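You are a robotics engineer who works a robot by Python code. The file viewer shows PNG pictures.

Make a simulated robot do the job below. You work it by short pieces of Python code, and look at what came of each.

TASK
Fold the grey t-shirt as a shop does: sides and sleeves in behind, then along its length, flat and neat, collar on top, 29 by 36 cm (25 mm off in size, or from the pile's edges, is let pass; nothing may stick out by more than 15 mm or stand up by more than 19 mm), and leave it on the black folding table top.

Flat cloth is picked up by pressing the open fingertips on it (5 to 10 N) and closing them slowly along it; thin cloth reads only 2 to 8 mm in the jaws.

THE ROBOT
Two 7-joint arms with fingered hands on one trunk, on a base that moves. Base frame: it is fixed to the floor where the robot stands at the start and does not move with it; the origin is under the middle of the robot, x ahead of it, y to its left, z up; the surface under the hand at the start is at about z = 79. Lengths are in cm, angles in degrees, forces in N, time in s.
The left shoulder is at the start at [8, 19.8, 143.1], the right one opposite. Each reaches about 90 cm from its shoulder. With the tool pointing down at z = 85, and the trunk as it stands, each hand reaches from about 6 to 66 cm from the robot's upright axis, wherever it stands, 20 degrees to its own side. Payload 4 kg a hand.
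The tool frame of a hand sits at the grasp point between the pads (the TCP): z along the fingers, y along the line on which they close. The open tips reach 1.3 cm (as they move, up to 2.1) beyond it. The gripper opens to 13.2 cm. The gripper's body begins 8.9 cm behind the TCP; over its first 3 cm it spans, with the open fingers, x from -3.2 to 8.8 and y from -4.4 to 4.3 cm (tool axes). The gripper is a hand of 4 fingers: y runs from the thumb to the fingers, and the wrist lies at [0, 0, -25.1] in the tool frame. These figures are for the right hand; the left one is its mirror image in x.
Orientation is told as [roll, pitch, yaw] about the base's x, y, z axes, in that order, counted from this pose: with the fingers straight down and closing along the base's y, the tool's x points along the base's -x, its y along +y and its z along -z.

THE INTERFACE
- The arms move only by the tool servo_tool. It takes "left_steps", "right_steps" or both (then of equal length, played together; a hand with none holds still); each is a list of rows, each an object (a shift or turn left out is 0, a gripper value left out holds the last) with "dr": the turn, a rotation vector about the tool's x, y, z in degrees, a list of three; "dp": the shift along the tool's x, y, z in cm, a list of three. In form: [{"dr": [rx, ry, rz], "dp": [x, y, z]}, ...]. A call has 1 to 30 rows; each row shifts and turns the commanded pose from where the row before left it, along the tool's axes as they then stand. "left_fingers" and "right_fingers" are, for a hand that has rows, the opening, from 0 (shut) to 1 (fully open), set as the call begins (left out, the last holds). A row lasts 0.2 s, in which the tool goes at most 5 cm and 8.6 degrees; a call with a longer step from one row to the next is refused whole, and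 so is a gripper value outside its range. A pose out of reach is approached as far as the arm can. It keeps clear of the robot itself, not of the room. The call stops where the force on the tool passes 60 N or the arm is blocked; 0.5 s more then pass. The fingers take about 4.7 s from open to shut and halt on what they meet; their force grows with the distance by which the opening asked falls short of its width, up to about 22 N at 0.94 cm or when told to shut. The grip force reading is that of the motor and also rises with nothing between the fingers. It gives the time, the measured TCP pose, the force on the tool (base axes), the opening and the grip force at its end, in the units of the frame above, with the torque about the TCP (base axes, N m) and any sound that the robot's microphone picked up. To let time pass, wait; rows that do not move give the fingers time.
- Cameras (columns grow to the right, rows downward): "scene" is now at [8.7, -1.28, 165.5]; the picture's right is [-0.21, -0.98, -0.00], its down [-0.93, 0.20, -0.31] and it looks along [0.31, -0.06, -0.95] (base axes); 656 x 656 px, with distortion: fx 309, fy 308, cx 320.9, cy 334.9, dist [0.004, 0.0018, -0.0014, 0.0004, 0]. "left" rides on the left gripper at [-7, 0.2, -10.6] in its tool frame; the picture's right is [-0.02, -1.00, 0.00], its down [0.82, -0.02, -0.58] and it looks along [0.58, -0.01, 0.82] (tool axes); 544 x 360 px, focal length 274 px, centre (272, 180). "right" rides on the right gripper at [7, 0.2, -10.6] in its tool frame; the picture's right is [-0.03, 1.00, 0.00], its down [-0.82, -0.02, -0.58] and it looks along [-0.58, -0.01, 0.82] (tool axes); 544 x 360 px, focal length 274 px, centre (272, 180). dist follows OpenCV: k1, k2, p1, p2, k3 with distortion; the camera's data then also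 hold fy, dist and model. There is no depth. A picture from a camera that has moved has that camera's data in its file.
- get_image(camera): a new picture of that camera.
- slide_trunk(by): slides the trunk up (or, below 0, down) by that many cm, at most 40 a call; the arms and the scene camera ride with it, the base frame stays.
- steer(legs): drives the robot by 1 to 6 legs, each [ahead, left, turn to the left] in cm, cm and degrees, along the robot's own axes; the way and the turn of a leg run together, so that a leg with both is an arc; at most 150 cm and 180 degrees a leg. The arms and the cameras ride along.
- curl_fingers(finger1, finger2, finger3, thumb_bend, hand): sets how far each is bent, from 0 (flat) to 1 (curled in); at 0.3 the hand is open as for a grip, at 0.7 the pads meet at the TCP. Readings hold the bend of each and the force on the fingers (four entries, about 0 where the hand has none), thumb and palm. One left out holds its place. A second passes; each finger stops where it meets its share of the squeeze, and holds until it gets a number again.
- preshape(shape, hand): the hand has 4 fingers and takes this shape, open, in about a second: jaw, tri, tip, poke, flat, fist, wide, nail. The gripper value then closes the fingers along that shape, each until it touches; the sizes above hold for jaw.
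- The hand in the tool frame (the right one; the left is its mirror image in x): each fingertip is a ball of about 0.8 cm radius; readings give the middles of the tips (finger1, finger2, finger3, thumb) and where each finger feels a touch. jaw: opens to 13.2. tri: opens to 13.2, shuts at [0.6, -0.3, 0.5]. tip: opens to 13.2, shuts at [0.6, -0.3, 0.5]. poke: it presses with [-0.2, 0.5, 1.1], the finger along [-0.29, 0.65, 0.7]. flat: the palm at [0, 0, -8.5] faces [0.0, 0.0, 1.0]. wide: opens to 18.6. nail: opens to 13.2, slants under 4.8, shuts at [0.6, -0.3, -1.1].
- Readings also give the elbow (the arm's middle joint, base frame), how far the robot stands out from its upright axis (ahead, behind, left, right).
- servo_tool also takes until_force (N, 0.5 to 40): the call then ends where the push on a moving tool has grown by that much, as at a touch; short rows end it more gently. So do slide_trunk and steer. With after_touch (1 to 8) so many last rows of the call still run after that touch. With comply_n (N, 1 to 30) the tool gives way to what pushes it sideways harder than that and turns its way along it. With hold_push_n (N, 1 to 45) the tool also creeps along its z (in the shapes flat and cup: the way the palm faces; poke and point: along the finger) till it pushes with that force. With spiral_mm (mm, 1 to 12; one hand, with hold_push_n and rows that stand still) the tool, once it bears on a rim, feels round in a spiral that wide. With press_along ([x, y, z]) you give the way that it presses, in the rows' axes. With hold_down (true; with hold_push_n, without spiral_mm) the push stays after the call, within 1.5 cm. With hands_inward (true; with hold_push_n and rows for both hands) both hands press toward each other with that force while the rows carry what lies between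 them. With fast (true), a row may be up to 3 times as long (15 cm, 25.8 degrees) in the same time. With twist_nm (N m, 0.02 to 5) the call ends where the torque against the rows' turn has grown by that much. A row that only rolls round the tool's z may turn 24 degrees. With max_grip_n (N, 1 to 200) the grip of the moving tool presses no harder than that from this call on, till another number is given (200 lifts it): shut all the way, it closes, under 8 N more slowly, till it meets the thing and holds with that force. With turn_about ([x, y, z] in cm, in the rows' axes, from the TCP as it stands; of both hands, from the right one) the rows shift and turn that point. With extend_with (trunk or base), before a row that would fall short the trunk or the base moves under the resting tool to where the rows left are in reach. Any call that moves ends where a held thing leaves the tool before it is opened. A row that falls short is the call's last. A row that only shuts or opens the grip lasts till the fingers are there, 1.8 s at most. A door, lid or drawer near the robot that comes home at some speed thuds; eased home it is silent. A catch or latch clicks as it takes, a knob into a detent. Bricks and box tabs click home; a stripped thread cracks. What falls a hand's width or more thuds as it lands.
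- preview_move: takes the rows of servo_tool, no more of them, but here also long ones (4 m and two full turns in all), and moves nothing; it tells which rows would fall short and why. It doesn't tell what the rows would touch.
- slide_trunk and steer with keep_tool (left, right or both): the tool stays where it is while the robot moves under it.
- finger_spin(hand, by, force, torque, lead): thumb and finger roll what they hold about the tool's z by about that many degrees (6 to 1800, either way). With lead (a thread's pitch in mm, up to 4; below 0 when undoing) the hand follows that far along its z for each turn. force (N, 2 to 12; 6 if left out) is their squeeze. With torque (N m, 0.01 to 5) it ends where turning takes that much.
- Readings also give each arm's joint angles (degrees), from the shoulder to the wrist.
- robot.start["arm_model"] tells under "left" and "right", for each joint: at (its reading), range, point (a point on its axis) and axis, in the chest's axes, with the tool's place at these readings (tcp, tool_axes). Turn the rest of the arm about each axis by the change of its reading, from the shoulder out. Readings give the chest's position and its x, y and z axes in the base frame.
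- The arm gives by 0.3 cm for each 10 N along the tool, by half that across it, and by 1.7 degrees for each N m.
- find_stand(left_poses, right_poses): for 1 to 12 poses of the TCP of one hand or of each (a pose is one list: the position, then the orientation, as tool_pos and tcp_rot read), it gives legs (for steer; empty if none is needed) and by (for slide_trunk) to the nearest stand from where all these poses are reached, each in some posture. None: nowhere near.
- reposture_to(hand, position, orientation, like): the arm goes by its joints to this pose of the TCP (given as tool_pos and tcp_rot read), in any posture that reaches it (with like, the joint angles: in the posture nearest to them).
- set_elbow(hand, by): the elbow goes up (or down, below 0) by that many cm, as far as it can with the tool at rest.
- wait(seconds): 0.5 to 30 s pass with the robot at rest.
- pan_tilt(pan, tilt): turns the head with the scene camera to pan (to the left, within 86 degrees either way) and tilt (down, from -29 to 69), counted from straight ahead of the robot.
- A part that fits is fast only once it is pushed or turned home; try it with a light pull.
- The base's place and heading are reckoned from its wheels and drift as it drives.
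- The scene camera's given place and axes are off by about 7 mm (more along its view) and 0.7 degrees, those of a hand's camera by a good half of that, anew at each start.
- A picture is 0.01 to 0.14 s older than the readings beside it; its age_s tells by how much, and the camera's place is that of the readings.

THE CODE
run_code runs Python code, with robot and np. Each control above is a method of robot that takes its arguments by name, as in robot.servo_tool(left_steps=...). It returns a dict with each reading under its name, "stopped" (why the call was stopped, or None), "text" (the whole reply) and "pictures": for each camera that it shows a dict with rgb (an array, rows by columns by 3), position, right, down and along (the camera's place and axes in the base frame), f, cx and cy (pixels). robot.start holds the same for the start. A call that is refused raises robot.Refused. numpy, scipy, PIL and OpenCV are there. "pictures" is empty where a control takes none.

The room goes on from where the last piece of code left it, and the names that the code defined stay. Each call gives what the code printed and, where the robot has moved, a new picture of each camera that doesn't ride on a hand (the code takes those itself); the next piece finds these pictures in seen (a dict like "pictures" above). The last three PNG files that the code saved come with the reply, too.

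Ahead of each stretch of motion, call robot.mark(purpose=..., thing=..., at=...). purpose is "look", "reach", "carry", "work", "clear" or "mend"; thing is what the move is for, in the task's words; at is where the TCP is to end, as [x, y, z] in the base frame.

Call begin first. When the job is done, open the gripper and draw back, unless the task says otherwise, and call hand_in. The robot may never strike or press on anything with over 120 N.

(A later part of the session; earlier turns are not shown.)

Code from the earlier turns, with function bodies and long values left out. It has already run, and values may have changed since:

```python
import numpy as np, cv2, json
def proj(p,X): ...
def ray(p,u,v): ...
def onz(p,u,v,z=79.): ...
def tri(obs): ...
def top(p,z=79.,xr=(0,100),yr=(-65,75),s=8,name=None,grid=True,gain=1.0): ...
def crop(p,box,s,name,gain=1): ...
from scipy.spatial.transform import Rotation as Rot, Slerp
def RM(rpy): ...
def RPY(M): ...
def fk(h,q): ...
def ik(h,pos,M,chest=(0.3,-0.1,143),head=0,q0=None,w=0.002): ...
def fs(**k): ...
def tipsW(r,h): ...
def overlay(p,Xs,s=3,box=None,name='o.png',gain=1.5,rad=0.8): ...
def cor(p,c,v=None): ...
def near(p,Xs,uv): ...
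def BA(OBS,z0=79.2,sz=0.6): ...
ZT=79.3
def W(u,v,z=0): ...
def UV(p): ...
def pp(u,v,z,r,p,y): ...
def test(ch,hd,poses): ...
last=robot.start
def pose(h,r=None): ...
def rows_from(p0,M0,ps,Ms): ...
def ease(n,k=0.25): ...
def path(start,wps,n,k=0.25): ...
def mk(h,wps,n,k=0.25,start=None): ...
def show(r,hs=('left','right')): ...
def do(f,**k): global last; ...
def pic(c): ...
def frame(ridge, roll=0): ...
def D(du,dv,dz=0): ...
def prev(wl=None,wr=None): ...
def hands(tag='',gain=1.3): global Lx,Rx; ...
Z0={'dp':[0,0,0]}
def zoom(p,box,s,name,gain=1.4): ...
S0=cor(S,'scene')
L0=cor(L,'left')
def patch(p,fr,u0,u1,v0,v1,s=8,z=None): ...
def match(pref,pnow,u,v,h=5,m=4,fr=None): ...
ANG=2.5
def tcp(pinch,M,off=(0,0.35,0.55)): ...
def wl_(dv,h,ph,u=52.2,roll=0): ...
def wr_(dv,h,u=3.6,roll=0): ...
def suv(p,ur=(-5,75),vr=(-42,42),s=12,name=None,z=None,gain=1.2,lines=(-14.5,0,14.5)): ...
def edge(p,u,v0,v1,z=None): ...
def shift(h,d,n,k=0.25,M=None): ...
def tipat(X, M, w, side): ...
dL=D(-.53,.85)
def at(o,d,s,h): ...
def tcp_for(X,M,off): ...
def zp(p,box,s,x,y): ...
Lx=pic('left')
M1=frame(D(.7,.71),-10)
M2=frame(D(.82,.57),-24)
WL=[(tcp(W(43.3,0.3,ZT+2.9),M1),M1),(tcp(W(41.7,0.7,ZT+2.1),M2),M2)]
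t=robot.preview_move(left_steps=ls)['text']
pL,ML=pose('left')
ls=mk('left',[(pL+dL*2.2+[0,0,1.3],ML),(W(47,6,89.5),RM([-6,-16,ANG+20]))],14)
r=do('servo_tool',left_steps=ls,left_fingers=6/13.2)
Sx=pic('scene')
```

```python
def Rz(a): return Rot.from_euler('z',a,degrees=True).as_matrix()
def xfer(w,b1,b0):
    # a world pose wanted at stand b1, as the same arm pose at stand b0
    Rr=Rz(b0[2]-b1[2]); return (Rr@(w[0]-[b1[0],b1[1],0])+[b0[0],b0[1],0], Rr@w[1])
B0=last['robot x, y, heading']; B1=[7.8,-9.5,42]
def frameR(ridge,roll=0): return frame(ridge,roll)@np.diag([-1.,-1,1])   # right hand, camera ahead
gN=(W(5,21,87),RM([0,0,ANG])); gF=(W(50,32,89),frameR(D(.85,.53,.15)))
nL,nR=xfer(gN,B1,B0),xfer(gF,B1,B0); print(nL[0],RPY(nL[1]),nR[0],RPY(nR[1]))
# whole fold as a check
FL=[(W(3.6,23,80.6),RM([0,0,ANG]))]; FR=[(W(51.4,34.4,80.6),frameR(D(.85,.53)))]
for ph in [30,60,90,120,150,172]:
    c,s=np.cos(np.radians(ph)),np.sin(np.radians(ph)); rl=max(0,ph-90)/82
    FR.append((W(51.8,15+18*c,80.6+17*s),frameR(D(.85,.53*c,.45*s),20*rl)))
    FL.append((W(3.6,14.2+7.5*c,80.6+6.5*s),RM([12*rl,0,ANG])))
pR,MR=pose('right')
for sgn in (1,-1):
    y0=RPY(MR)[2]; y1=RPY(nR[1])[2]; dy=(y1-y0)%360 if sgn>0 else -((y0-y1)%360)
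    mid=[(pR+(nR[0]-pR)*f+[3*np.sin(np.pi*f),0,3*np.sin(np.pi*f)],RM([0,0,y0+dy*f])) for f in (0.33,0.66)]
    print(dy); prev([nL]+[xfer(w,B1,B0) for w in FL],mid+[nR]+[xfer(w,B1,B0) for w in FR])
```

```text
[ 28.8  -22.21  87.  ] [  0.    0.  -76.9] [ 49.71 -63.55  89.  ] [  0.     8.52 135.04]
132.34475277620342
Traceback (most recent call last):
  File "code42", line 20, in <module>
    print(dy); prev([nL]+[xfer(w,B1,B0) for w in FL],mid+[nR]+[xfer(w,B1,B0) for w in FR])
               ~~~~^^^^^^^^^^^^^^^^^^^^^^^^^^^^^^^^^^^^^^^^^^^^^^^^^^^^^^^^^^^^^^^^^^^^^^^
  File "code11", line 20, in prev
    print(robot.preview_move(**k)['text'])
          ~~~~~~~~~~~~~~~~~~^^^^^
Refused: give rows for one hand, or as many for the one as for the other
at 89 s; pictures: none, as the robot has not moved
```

```python
pL,ML=pose('left')
sl=Slerp([0,1],Rot.from_matrix([ML,nL[1]]))
midL=[(pL+(nL[0]-pL)*f+[0,0,0],sl(f).as_matrix()) for f in (0.25,0.55)]
for sgn in (1,-1):
    y0=RPY(MR)[2]; y1=RPY(nR[1])[2]; dy=(y1-y0)%360 if sgn>0 else -((y0-y1)%360)
    mid=[(pR+(nR[0]-pR)*f+[3*np.sin(np.pi*f),0,3*np.sin(np.pi*f)],RM([0,0,y0+dy*f])) for f in (0.4,0.72)]
    print(dy); prev(midL+[nL]+[xfer(w,B1,B0) for w in FL],mid+[nR]+[xfer(w,B1,B0) for w in FR])
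ch=np.array(last['chest position'])
for h,ws in (('left',midL+[nL]+[xfer(w,B1,B0) for w in FL]),('right',[nR]+[xfer(w,B1,B0) for w in FR])):
    q=np.array(last[h+'_joint angles']) if h=='left' else np.array([5,40,5,50,60,-130,-130.])
    for w in ws:
        q,e,pts=ik(h,w[0],w[1],ch,B0[2],q); print(h,round(e,2),np.round(q))
```

```text
132.34475277620342
right hand would fall short: row 3, 4, 5, 6, 7, 8, 9, 10 (row 3: joint 7 at its end (1 is at the shoulder); short by 6.2 cm and 18.0 degrees; another posture of the arm reaches the last pose; with extend_with the robot looks for a place from which the rows are in reach)
left fingertips at the last pose, as now bent (base frame): [[18.9, -25.1, 81.5], [18.0, -21.6, 81.5], [10.9, -23.3, 79.9], [11.7, -26.8, 79.9]]
right fingertips at the last pose, as now bent (base frame): [[12.6, -74.0, 81.7], [13.7, -70.6, 81.4], [19.7, -72.5, 83.7], [18.5, -76.0, 83.9]]
-227.65524722379658
every row is in reach
left fingertips at the last pose, as now bent (base frame): [[18.9, -25.1, 81.5], [18.0, -21.6, 81.5], [10.9, -23.3, 79.9], [11.7, -26.8, 79.9]]
right fingertips at the last pose, as now bent (base frame): [[12.6, -74.0, 81.7], [13.7, -70.6, 81.4], [19.7, -72.5, 83.7], [18.5, -76.0, 83.9]]
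left 0.0 [  20.  -30.   35.  120.  121.  144. -134.]
left 0.0 [  -2.  -43.   37.  126.  119.  146. -143.]
left 0.0 [ -48.  -47.   50.  113.  112.  157. -149.]
left 0.0 [ -43.  -43.   34.  115.  130.  135. -137.]
left 0.0 [ -49.  -46.   42.  115.  123.  144. -137.]
left 0.0 [ -57.  -48.   49.  113.  117.  152. -136.]
left 0.0 [ -66.  -46.   52.  110.  113.  156. -131.]
left 0.0 [ -78.  -42.   54.  102.  106.  160. -124.]
left 0.0 [ -85.  -35.   51.   95.  102.  160. -118.]
left 0.0 [ -88.  -30.   45.   92.  103.  158. -113.]
right 9.48 [  -8.   43.  -12.   90.   70. -162. -170.]
right 13.82 [  -8.   44.  -12.   80.   72. -162. -170.]
right 9.85 [  -7.   41.  -12.   94.   68. -162. -170.]
right 6.11 [  -3.   35.  -12.  112.   62. -162. -170.]
right 2.24 [   4.   27.  -12.  124.   55. -162. -170.]
right 0.89 [  18.   21.  -12.  130.   59. -158. -170.]
right 2.44 [  34.   17.  -12.  125.   69. -152. -170.]
right 5.14 [  42.   18.  -12.  116.   77. -150. -170.]
at 89 s; pictures: scene
```

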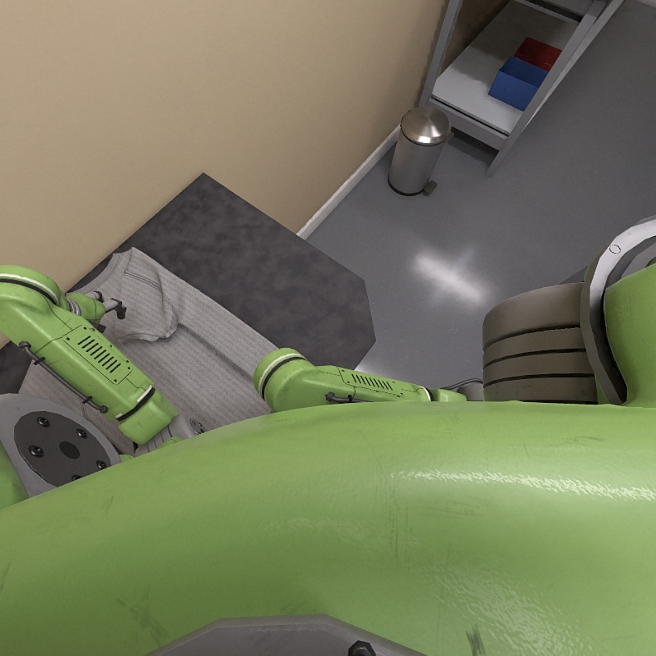

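```python
gN=(W(5,20,87),RM([0,0,ANG])); gF=(W(49,31,89),frame(D(.85,.53,.1)))
nL,nR=xfer(gN,B1,B0),xfer(gF,B1,B0); print(nL[0],RPY(nL[1]),nR[0],RPY(nR[1]))
FR=[(W(51.4,34.4,80.6),frame(D(.85,.53)))]
for ph in [30,60,90,120,150,172]:
    c,s=np.cos(np.radians(ph)),np.sin(np.radians(ph)); rl=max(0,ph-90)/82
    FR.append((W(51.8,15+18*c,80.6+17*s),frame(D(.85,.53*c,.45*s),20*rl)))
pL,ML=pose('left'); pR,MR=pose('right')
sl=Slerp([0,1],Rot.from_matrix([ML,nL[1]])); sr=Slerp([0,1],Rot.from_matrix([MR,nR[1]]))
midL=[(pL+(nL[0]-pL)*f,sl(f).as_matrix()) for f in (0.25,0.55)]
midR=[(pR+(nR[0]-pR)*f+[3*np.sin(np.pi*f),0,2*np.sin(np.pi*f)],sr(f).as_matrix()) for f in (0.4,0.72)]
prev(midL+[nL]+[xfer(w,B1,B0) for w in FL],midR+[nR]+[xfer(w,B1,B0) for w in FR])
ls=mk('left',[nL],22,0.35); rs=mk('right',midR+[nR],22,0.15)
t=robot.preview_move(left_steps=ls,right_steps=rs)['text']; print(t)
```

```text
[ 27.83 -22.44  87.  ] [  0.    0.  -76.9] [ 48.51 -62.8   89.  ] [  0.    -5.7  -44.96]
right hand would fall short: row 10 (row 10: the arm would meet the other arm; short by 2.0 cm and 3.0 degrees; another posture of the arm reaches the last pose; with extend_with the robot looks for a place from which the rows are in reach)
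left fingertips at the last pose, as now bent (base frame): [[18.9, -25.1, 81.5], [18.0, -21.6, 81.5], [10.9, -23.3, 79.9], [11.7, -26.8, 79.9]]
right fingertips at the last pose, as now bent (base frame): [[19.7, -72.4, 83.7], [18.6, -75.9, 84.0], [12.6, -74.0, 81.7], [13.8, -70.5, 81.3]]
every row is in reach
left fingertips at the last pose, as now bent (base frame): [[32.1, -23.4, 86.3], [31.2, -20.0, 86.3], [23.9, -21.7, 86.3], [24.7, -25.2, 86.3]]
right fingertips at the last pose, as now bent (base frame): [[49.5, -59.3, 88.5], [52.1, -61.8, 88.9], [47.3, -66.5, 88.9], [44.7, -63.9, 88.4]]
at 89 s; pictures: scene
```

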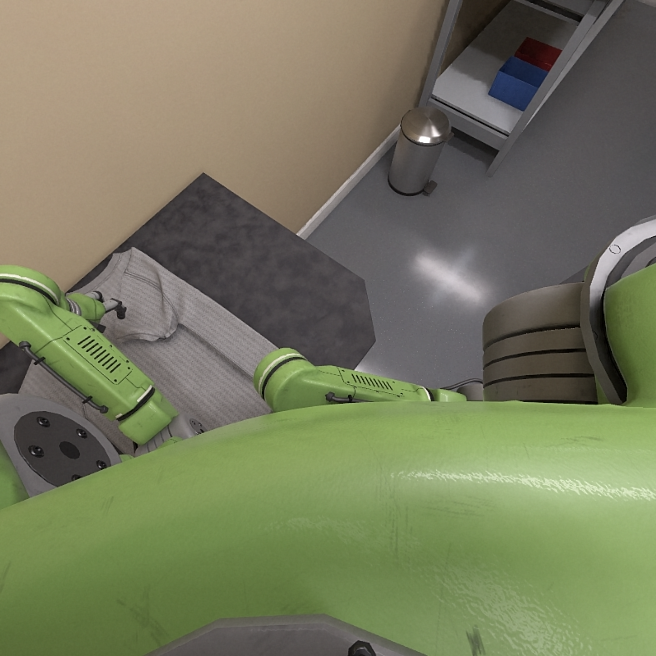

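```python
FL=[(W(3.6,23,80.6),RM([0,0,ANG]))]
for ph in [30,60,90,120,150,172]:
    c,s=np.cos(np.radians(ph)),np.sin(np.radians(ph)); rl=max(0,ph-90)/82
    FL.append((W(3.6,14.2+7.5*c,80.6+6.5*s),RM([6*rl,0,ANG])))
k=dict(left_steps=None)
wl_l=midL+[nL]+[xfer(w,B1,B0) for w in FL]; wr_l=midR+[nR]+[xfer(w,B1,B0) for w in FR]
t2=robot.preview_move(left_steps=rows_from(*pose('left'),[w[0] for w in wl_l],[w[1] for w in wl_l]),right_steps=rows_from(*pose('right'),[w[0] for w in wr_l],[w[1] for w in wr_l]))['text']; print(t2)
if 'every row' in t2:
    robot.mark(purpose='reach',thing='left sleeve and left hem corner of the grey t-shirt',at=list(gF[0]))
    r=do('servo_tool',left_steps=ls,right_steps=rs,left_fingers=2.3/13.2,right_fingers=2.3/13.2); show(r)
    if r['stopped'] is None:
        r=do('steer',legs=[[-0.8,2.75,79.8]]); show(r)
        hands(); Sx=pic('scene'); suv(Sx,name='a.png')
```

```text
every row is in reach
left fingertips at the last pose, as now bent (base frame): [[18.9, -25.1, 81.1], [18.0, -21.6, 81.1], [10.8, -23.3, 80.3], [11.6, -26.8, 80.3]]
right fingertips at the last pose, as now bent (base frame): [[19.7, -72.4, 83.7], [18.6, -75.9, 84.0], [12.6, -74.0, 81.7], [13.8, -70.5, 81.3]]
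t 94.3 stopped None base [8.63, -12.0, -37.4] chest [8.91, -12.13, 130.11]
  left [27.95, -22.59, 86.83] [0.4, 0.0, -76.5] F [2.3, 1.1, 0.8] w 2.21 g 0.0 ff [0.1, 0.1, 0.0, 0.1, 0.0, 0.1] q [-51.2, -49.1, 53.3, 110.4, 115.5, 152.5, -142.1]
  right [48.32, -62.94, 89.16] [-0.1, -5.7, -45.0] F [-0.1, 1.2, 0.7] w 2.18 g 0.0 ff [0.1, 0.0, 0.0, 0.0, 0.0, 0.1] q [-4.1, 19.6, 37.9, 50.5, 44.5, -128.2, -32.8]
t 98.3 stopped None base [7.83, -9.27, 41.7] chest [8.07, -9.35, 130.11]
  left [21.9, 7.4, 86.84] [0.4, 0.0, 2.7] F [-0.2, -1.6, 2.2] w 2.21 g 0.0 ff [0.1, 0.1, 0.0, 0.0, 0.0, 0.0] q [-51.2, -49.1, 53.2, 110.4, 115.6, 152.5, -142.1]
  right [65.33, 19.86, 89.15] [-0.1, -5.7, 34.2] F [0.2, 0.3, 1.6] w 2.18 g 0.0 ff [0.0, 0.0, 0.0, 0.1, 0.0, 0.0] q [-4.1, 19.5, 37.9, 50.6, 44.5, -128.2, -32.8]
at 98 s; pictures: scene, hands.png, a.png
```

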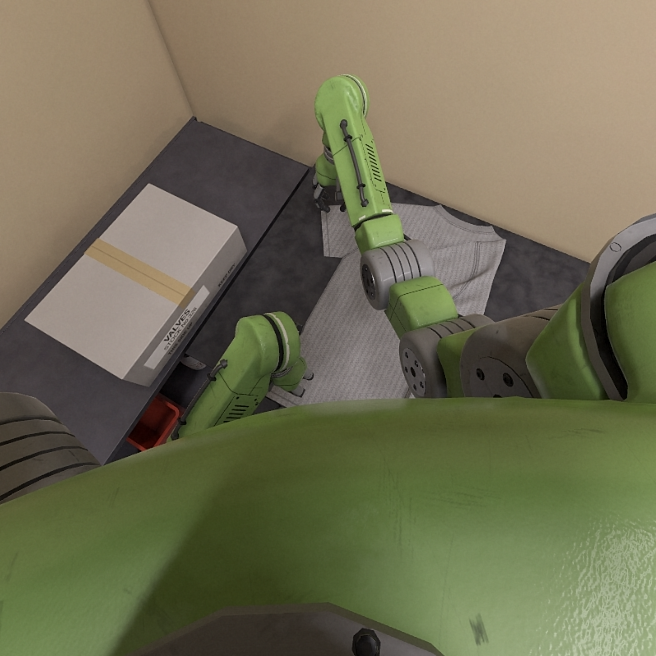

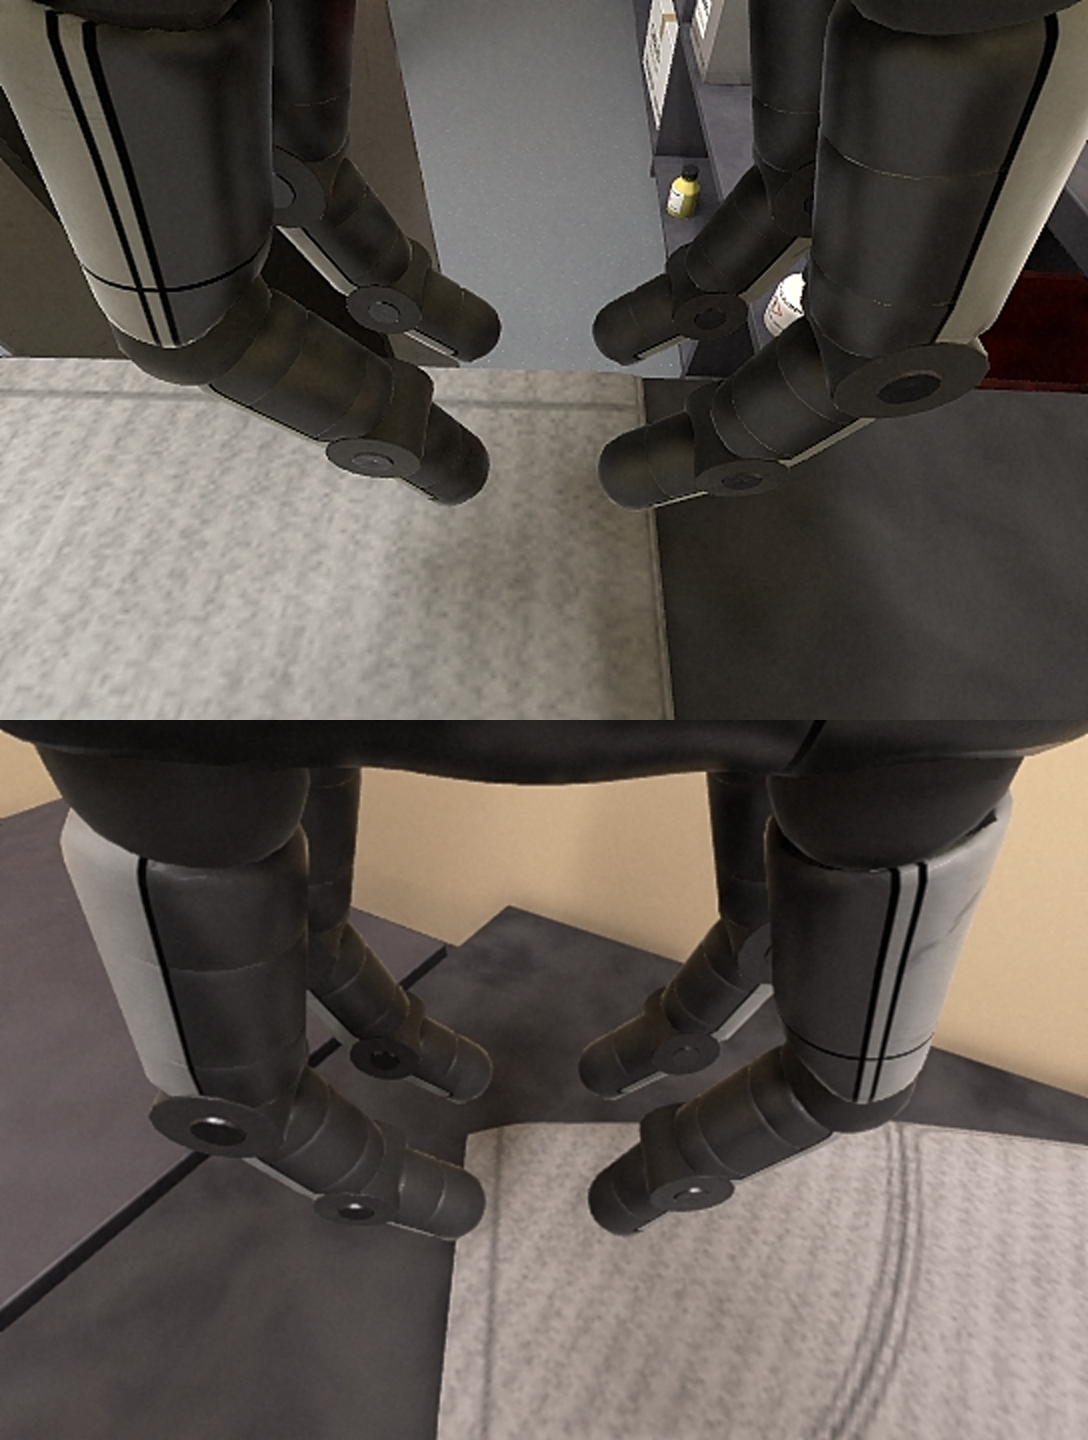

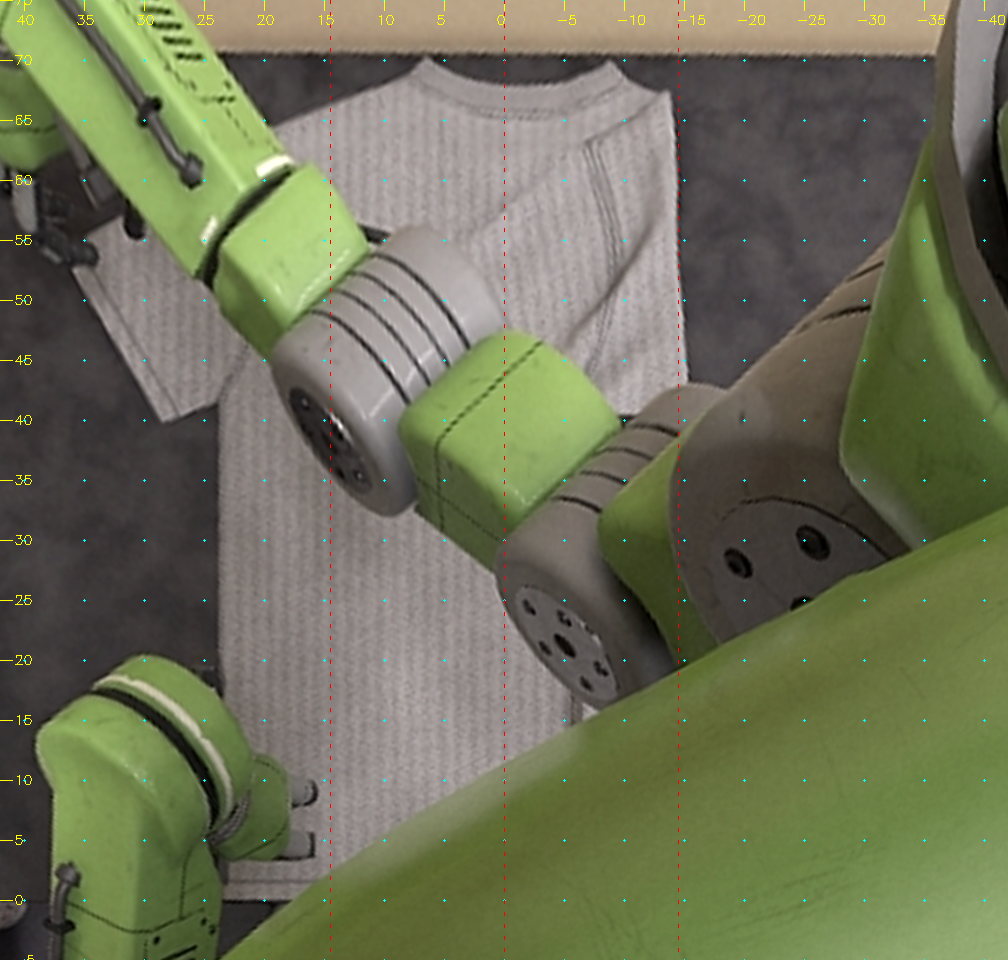

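```python
suv(Lx,(-4,16),(6,30),35,name='b.png',gain=1.4); suv(Rx,(38,68),(16,44),28,name='c.png',gain=1.2)
for u,v in [(10,8),(16,2),(18,12),(26,8),(28,18),(37,20),(61,8),(62,0)]: print(u,v,match(S0,Sx,u,v,h=3.2,m=2.5),match(L0,Sx,u,v,h=3.2,m=2.5))
print([(u,edge(Sx,u,21,27)) for u in (1,22,28,34,40)],[(u,edge(Sx,u,-18,-11)) for u in (45,50,55,60,66)])
print([(u,edge(Lx,u,22,26,ZT)) for u in (1,7,9,11)])
```

```text
10 8 (0.35, (-1.375, -2.25)) (0.27, (-2.5, 0.5))
16 2 (0.39, (0.125, -1.375)) (0.39, (0.125, -1.375))
18 12 (0.57, (0.125, -1.375)) (0.6, (0.125, -1.375))
26 8 (0.33, (0.0, -1.375)) (0.32, (0.25, -1.5))
28 18 (0.67, (0.125, -1.375)) (0.69, (0.25, -1.375))
37 20 (0.17, (1.0, 2.5)) (0.16, (-1.25, 1.5))
61 8 (0.61, (0.0, -1.375)) (1.0, (2.5, 2.5))
62 0 (0.37, (2.5, -1.0)) (1.0, (2.5, 2.5))
[(1, 26.55), (22, 23.75), (28, 23.75), (34, 23.75), (40, 23.75)] [(45, -15.1), (50, -14.7), (55, -14.3), (60, -14.35), (66, -13.85)]
[(1, 23.65), (7, 23.65), (9, 23.7), (11, 23.7)]
at 98 s; pictures: b.png, c.png
```

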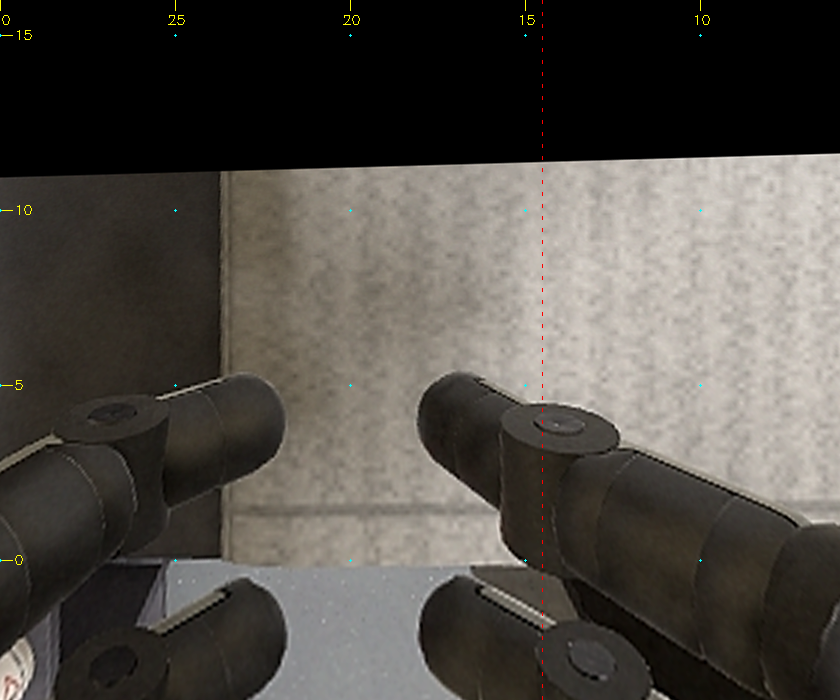

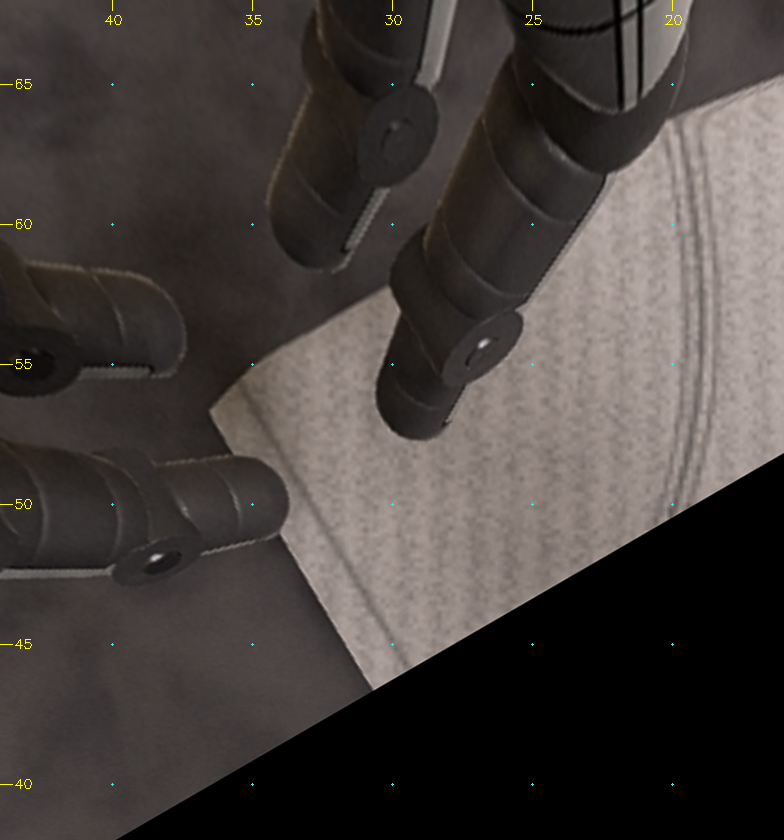

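```python
O=W(0.1,-1.33)[:2]
up=np.array([53.2,37.85]); e=np.array([.849,.528]); nin=np.array([.528,-.849])
gF=up-3.5*e+2.35*nin; gN=np.array([3.4,25.0-0.35-1.9]); print(gF,gN)
MF=frame(D(*e)); MN=RM([0,0,ANG])
robot.mark(purpose='reach',thing='left sleeve and left hem corner of the grey t-shirt',at=list(W(*gF,80.6)))
ls=mk('left',[(W(*gN,83),MN),(W(*gN,81.0),MN)],9); rs=mk('right',[(W(*gF,83.5),MF),(W(*gF,81.0),MF)],9)
t=robot.preview_move(left_steps=ls,right_steps=rs)['text']; print(t)
r=do('servo_tool',left_steps=ls,right_steps=rs); show(r)
print(UV(pose('left')[0]),UV(pose('right')[0]))
hands()
```

```text
[51.47 34.01] [ 3.4  22.75]
every row is in reach
left fingertips at the last pose, as now bent (base frame): [[21.7, 10.9, 80.5], [18.1, 10.7, 80.5], [18.3, 6.9, 80.5], [21.9, 7.1, 80.5]]
right fingertips at the last pose, as now bent (base frame): [[64.9, 22.8, 80.5], [67.9, 24.8, 80.6], [70.1, 21.6, 80.6], [67.0, 19.6, 80.6]]
t 100.9 stopped None base [7.83, -9.28, 41.7] chest [8.07, -9.29, 130.11]
  left [20.0, 8.83, 81.0] [-0.1, -0.2, 2.8] F [-0.2, -1.8, 2.8] w 2.21 g 0.0 ff [0.0, 0.1, 0.0, 0.0, 0.0, 0.0] q [-47.4, -44.9, 35.3, 115.9, 129.9, 134.7, -131.8]
  right [67.55, 22.21, 81.05] [0.1, 0.0, 34.1] F [-1.7, 0.9, 2.3] w 2.18 g 0.0 ff [0.1, 0.1, 0.0, 0.0, 0.1, 0.1] q [-3.5, 42.0, 13.7, 32.1, 33.7, -106.1, -45.1]
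[ 3.37 22.78] [51.46 34.07]
at 101 s; pictures: scene, hands.png
```

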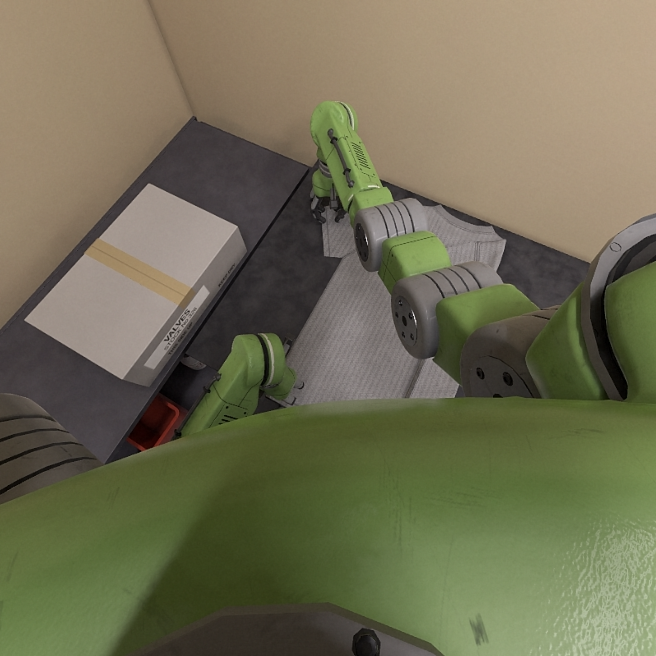

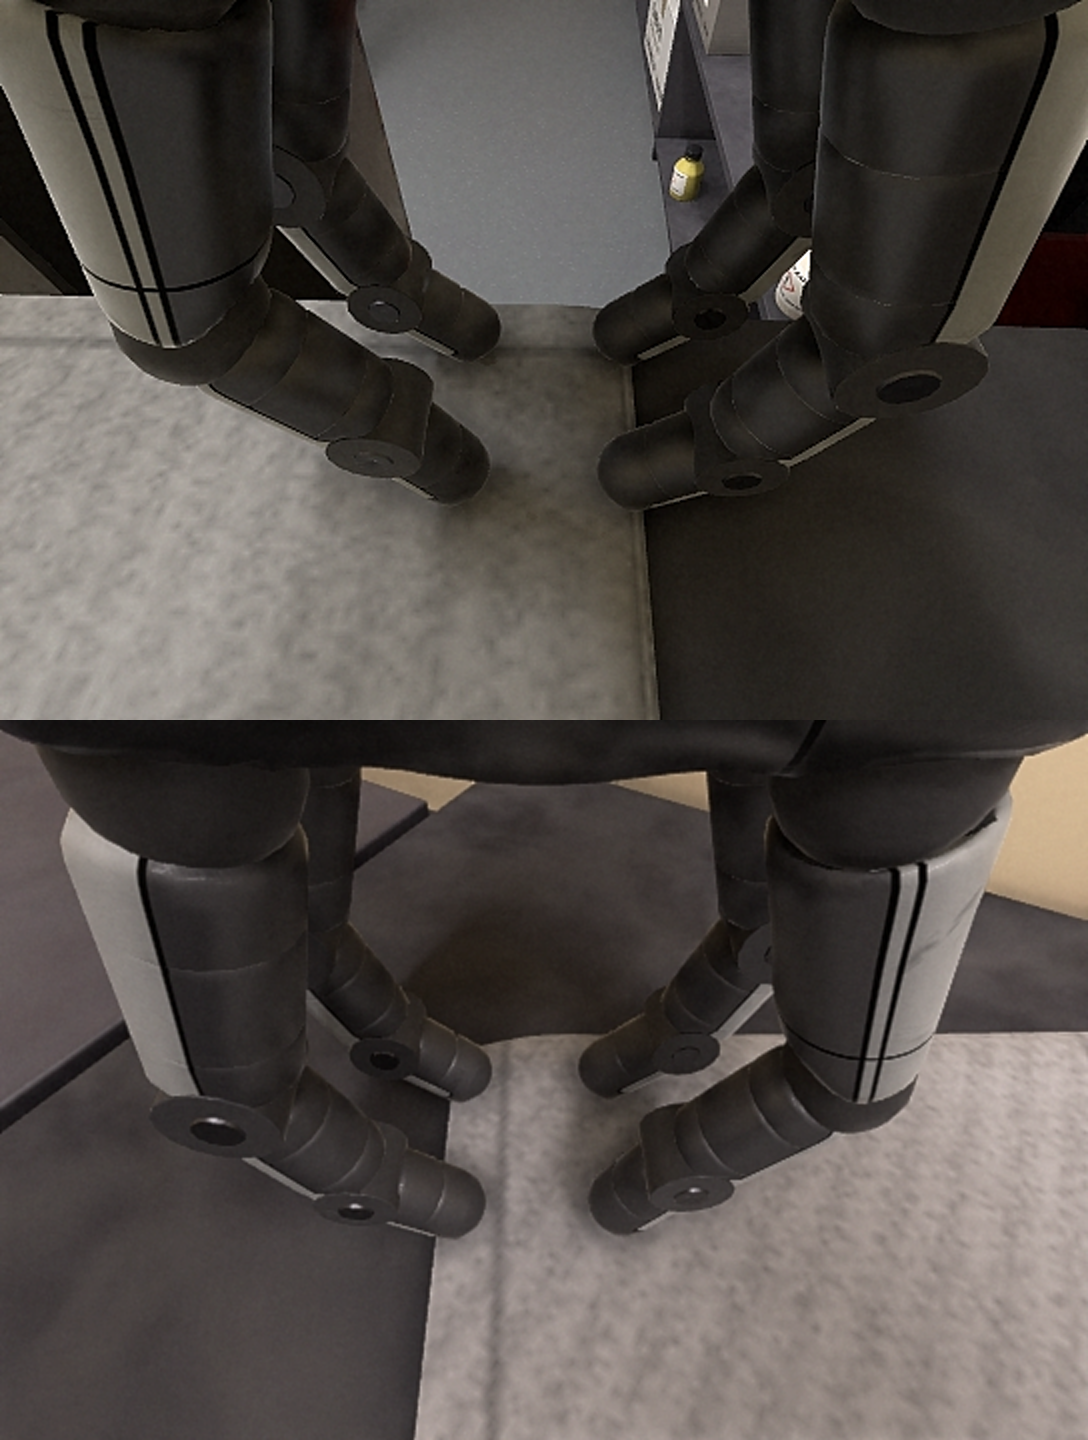

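```python
r=do('servo_tool',left_steps=[Z0]*7,right_steps=[Z0]*7,hold_push_n=7.5); show(r)
if r['left_force'][2]<5 or r['right_force'][2]<5 or max(r['left_tool_pos'][2],r['right_tool_pos'][2])>80.68:
    r=do('servo_tool',left_steps=[Z0]*4,right_steps=[Z0]*4,hold_push_n=7.5); show(r)
st_=[{'dp':[0,-0.25,0]}]*4+[Z0]*1
r=do('servo_tool',left_steps=st_,right_steps=st_,hold_push_n=7.5,left_fingers=0,right_fingers=0); show(r)
print(r['left_fingertips'],r['right_fingertips'])
hands(); Sx=pic('scene')
for u,v in [(18,12),(28,18),(16,2)]: print(u,v,match(S0,Sx,u,v,h=3.2,m=2.5))
zoom(Lx,(190,120,370,320),5,'a.png',1.9); zoom(Rx,(170,130,370,350),5,'b.png',1.5)
```

```text
t 102.8 stopped None base [7.83, -9.28, 41.7] chest [7.94, -9.37, 130.12]
  left [20.01, 8.8, 80.58] [-0.2, -0.3, 2.8] F [0.4, 0.5, 6.6] w 2.31 g 0.1 ff [0.1, 0.0, 0.0, 0.0, 0.1, 0.0] q [-47.1, -44.4, 34.5, 115.6, 130.9, 133.4, -131.2]
  right [67.59, 22.28, 80.59] [0.1, -0.2, 34.1] F [-1.6, 0.0, 7.8] w 2.29 g 0.1 ff [0.0, 0.1, 0.0, 0.0, 0.0, 0.0] q [-3.5, 43.2, 12.1, 31.1, 32.8, -104.1, -46.1]
t 104.3 stopped None base [7.83, -9.28, 41.7] chest [7.89, -9.44, 130.13]
  left [20.12, 7.79, 80.71] [-0.2, -0.5, 2.8] F [-0.5, -0.6, 12.1] w 0.0 g 6.9 ff [0.0, 0.0, 0.0, 0.1, 0.0, 0.0] q [-50.0, -43.9, 34.3, 115.6, 130.5, 133.8, -128.6]
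  right [68.14, 21.47, 80.71] [0.1, -0.3, 34.2] F [-1.0, 0.2, 8.7] w 0.0 g 12.0 ff [0.1, 0.0, 0.1, 0.1, 0.0, 0.0] q [-2.6, 42.5, 12.7, 31.6, 33.0, -104.7, -46.8]
[[-1.81, 1.01, 0.77], [1.73, 0.84, 0.7], [1.74, -0.8, 0.59], [-1.73, -0.59, 0.64]] [[1.78, 1.07, 0.54], [-1.85, 0.97, 0.62], [-1.83, -0.71, 0.73], [1.99, -0.59, 0.7]]
18 12 (0.6, (0.0, 0.125))
28 18 (0.69, (0.0, 0.125))
16 2 (0.46, (0.0, 0.125))
at 104 s; pictures: scene, hands.png, a.png, b.png
```

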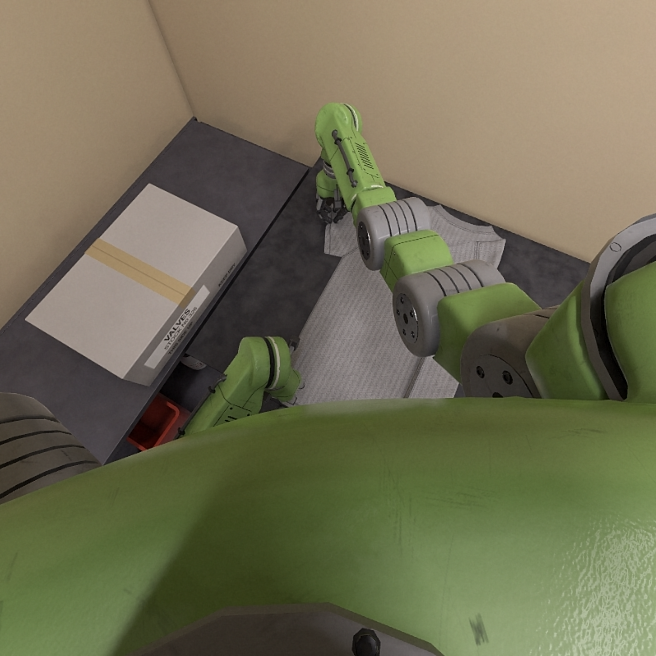

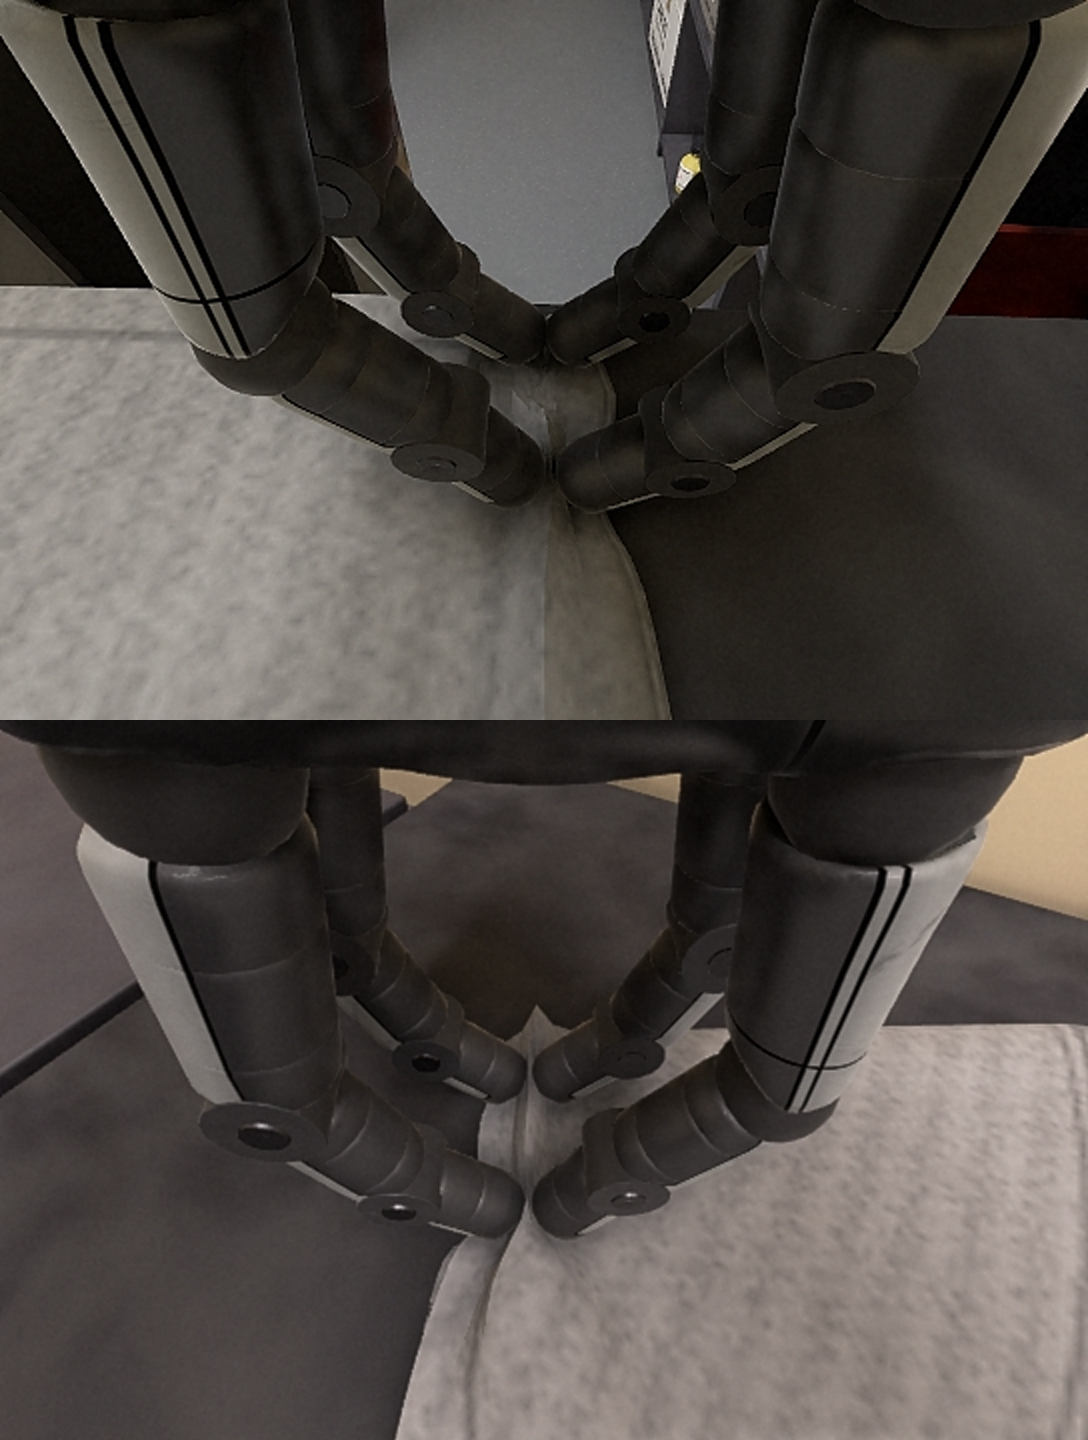

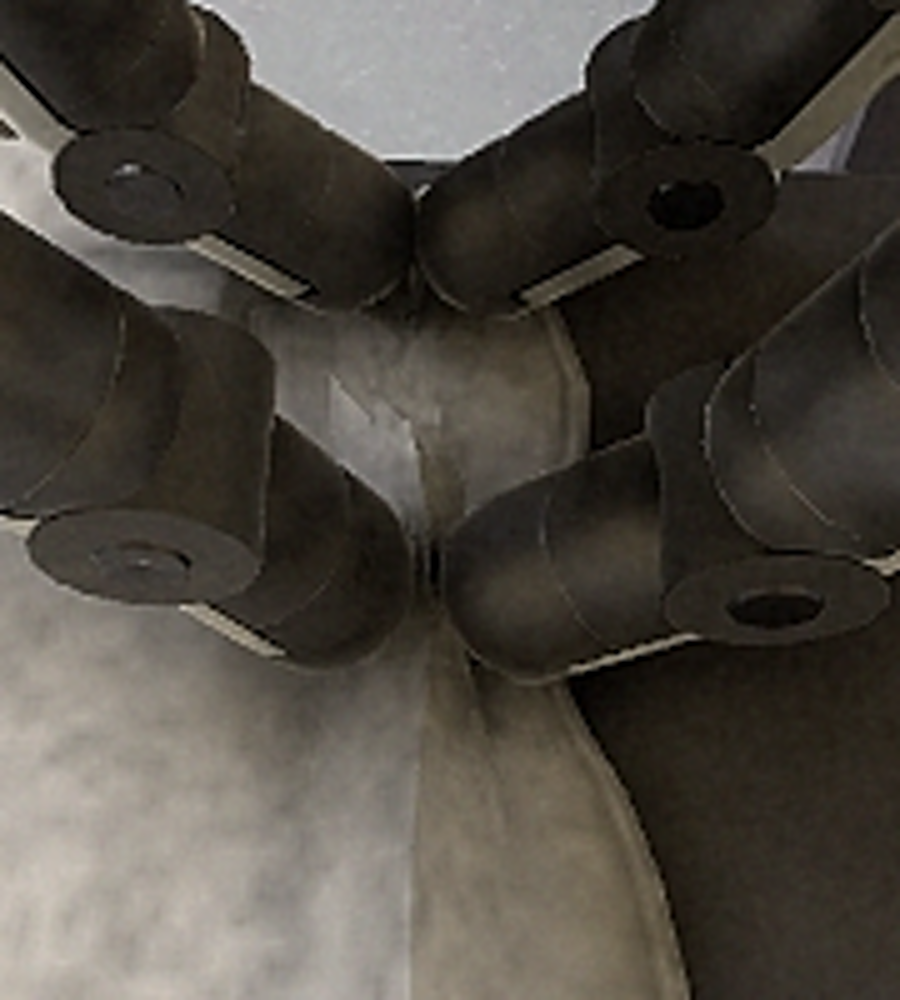

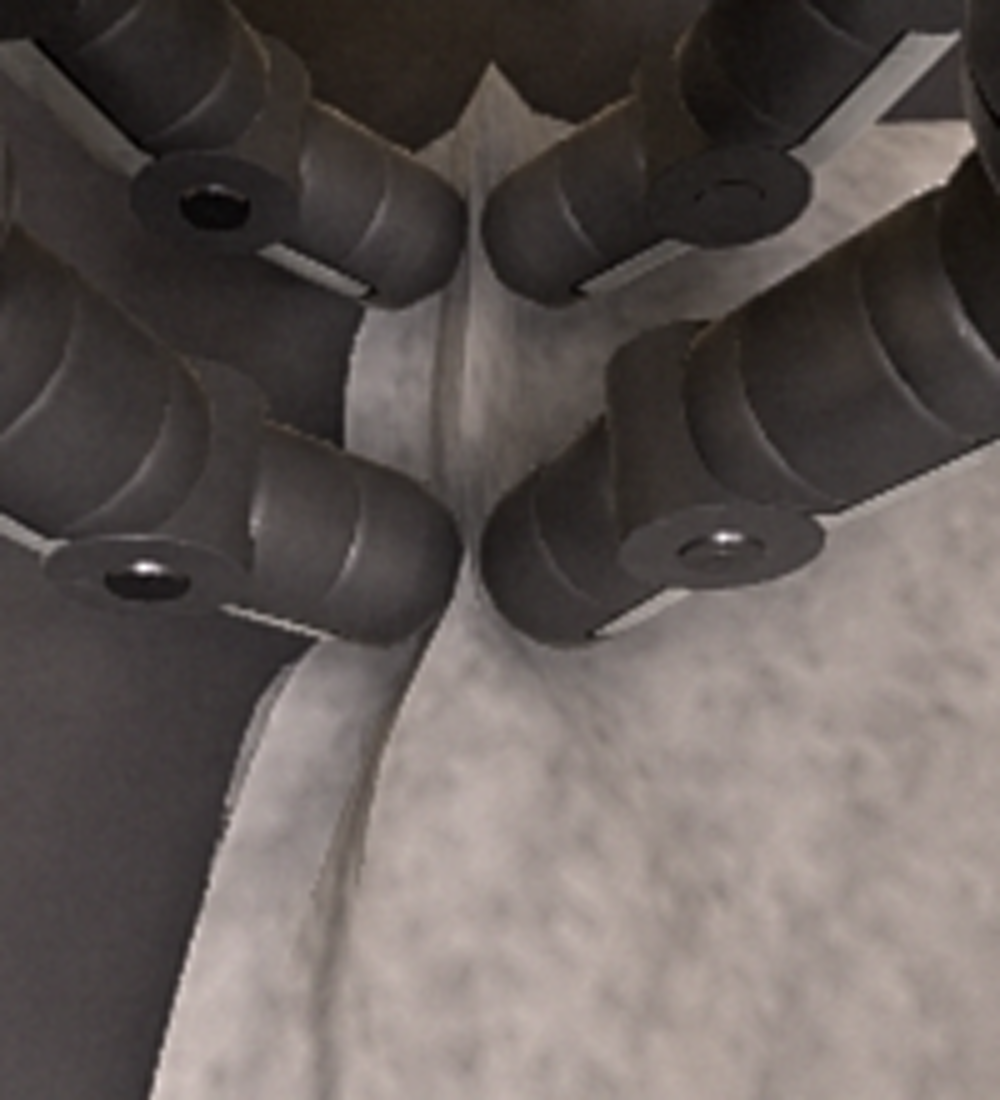

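```python
robot.mark(purpose='work',thing='left side and sleeve of the grey t-shirt',at=list(W(52,-2,82)))
ls=shift('left',D(0,-0.5,2.6),7); rs=shift('right',D(0,-0.6,3.2),7)
r=do('servo_tool',left_steps=ls,right_steps=rs); show(r)
print(r['left_fingertips'],r['right_fingertips'])
hands(gain=1.5)
```

```text
t 106.7 stopped None base [7.83, -9.28, 41.7] chest [8.08, -9.3, 130.11]
  left [20.08, 7.38, 82.92] [-0.1, -0.2, 2.7] F [0.1, 0.4, -1.1] w 0.0 g 21.9 ff [0.0, 0.0, 0.0, 0.0, 0.0, 0.0] q [-51.6, -46.2, 39.4, 116.1, 125.8, 140.3, -131.7]
  right [68.15, 20.76, 83.41] [0.1, 0.0, 34.1] F [-0.6, 2.4, 0.2] w 0.0 g 22.6 ff [0.0, 0.1, 0.1, 0.1, 0.0, 0.0] q [-2.1, 37.1, 20.5, 35.2, 37.4, -113.4, -42.9]
[[-1.76, 1.08, 0.61], [1.83, 0.39, 0.51], [1.78, -0.52, 0.49], [-1.81, -0.51, 0.45]] [[1.8, 1.09, 0.55], [-1.74, 0.88, 0.55], [-1.85, -0.58, 0.62], [1.91, -0.41, 0.62]]
at 107 s; pictures: scene, hands.png
```

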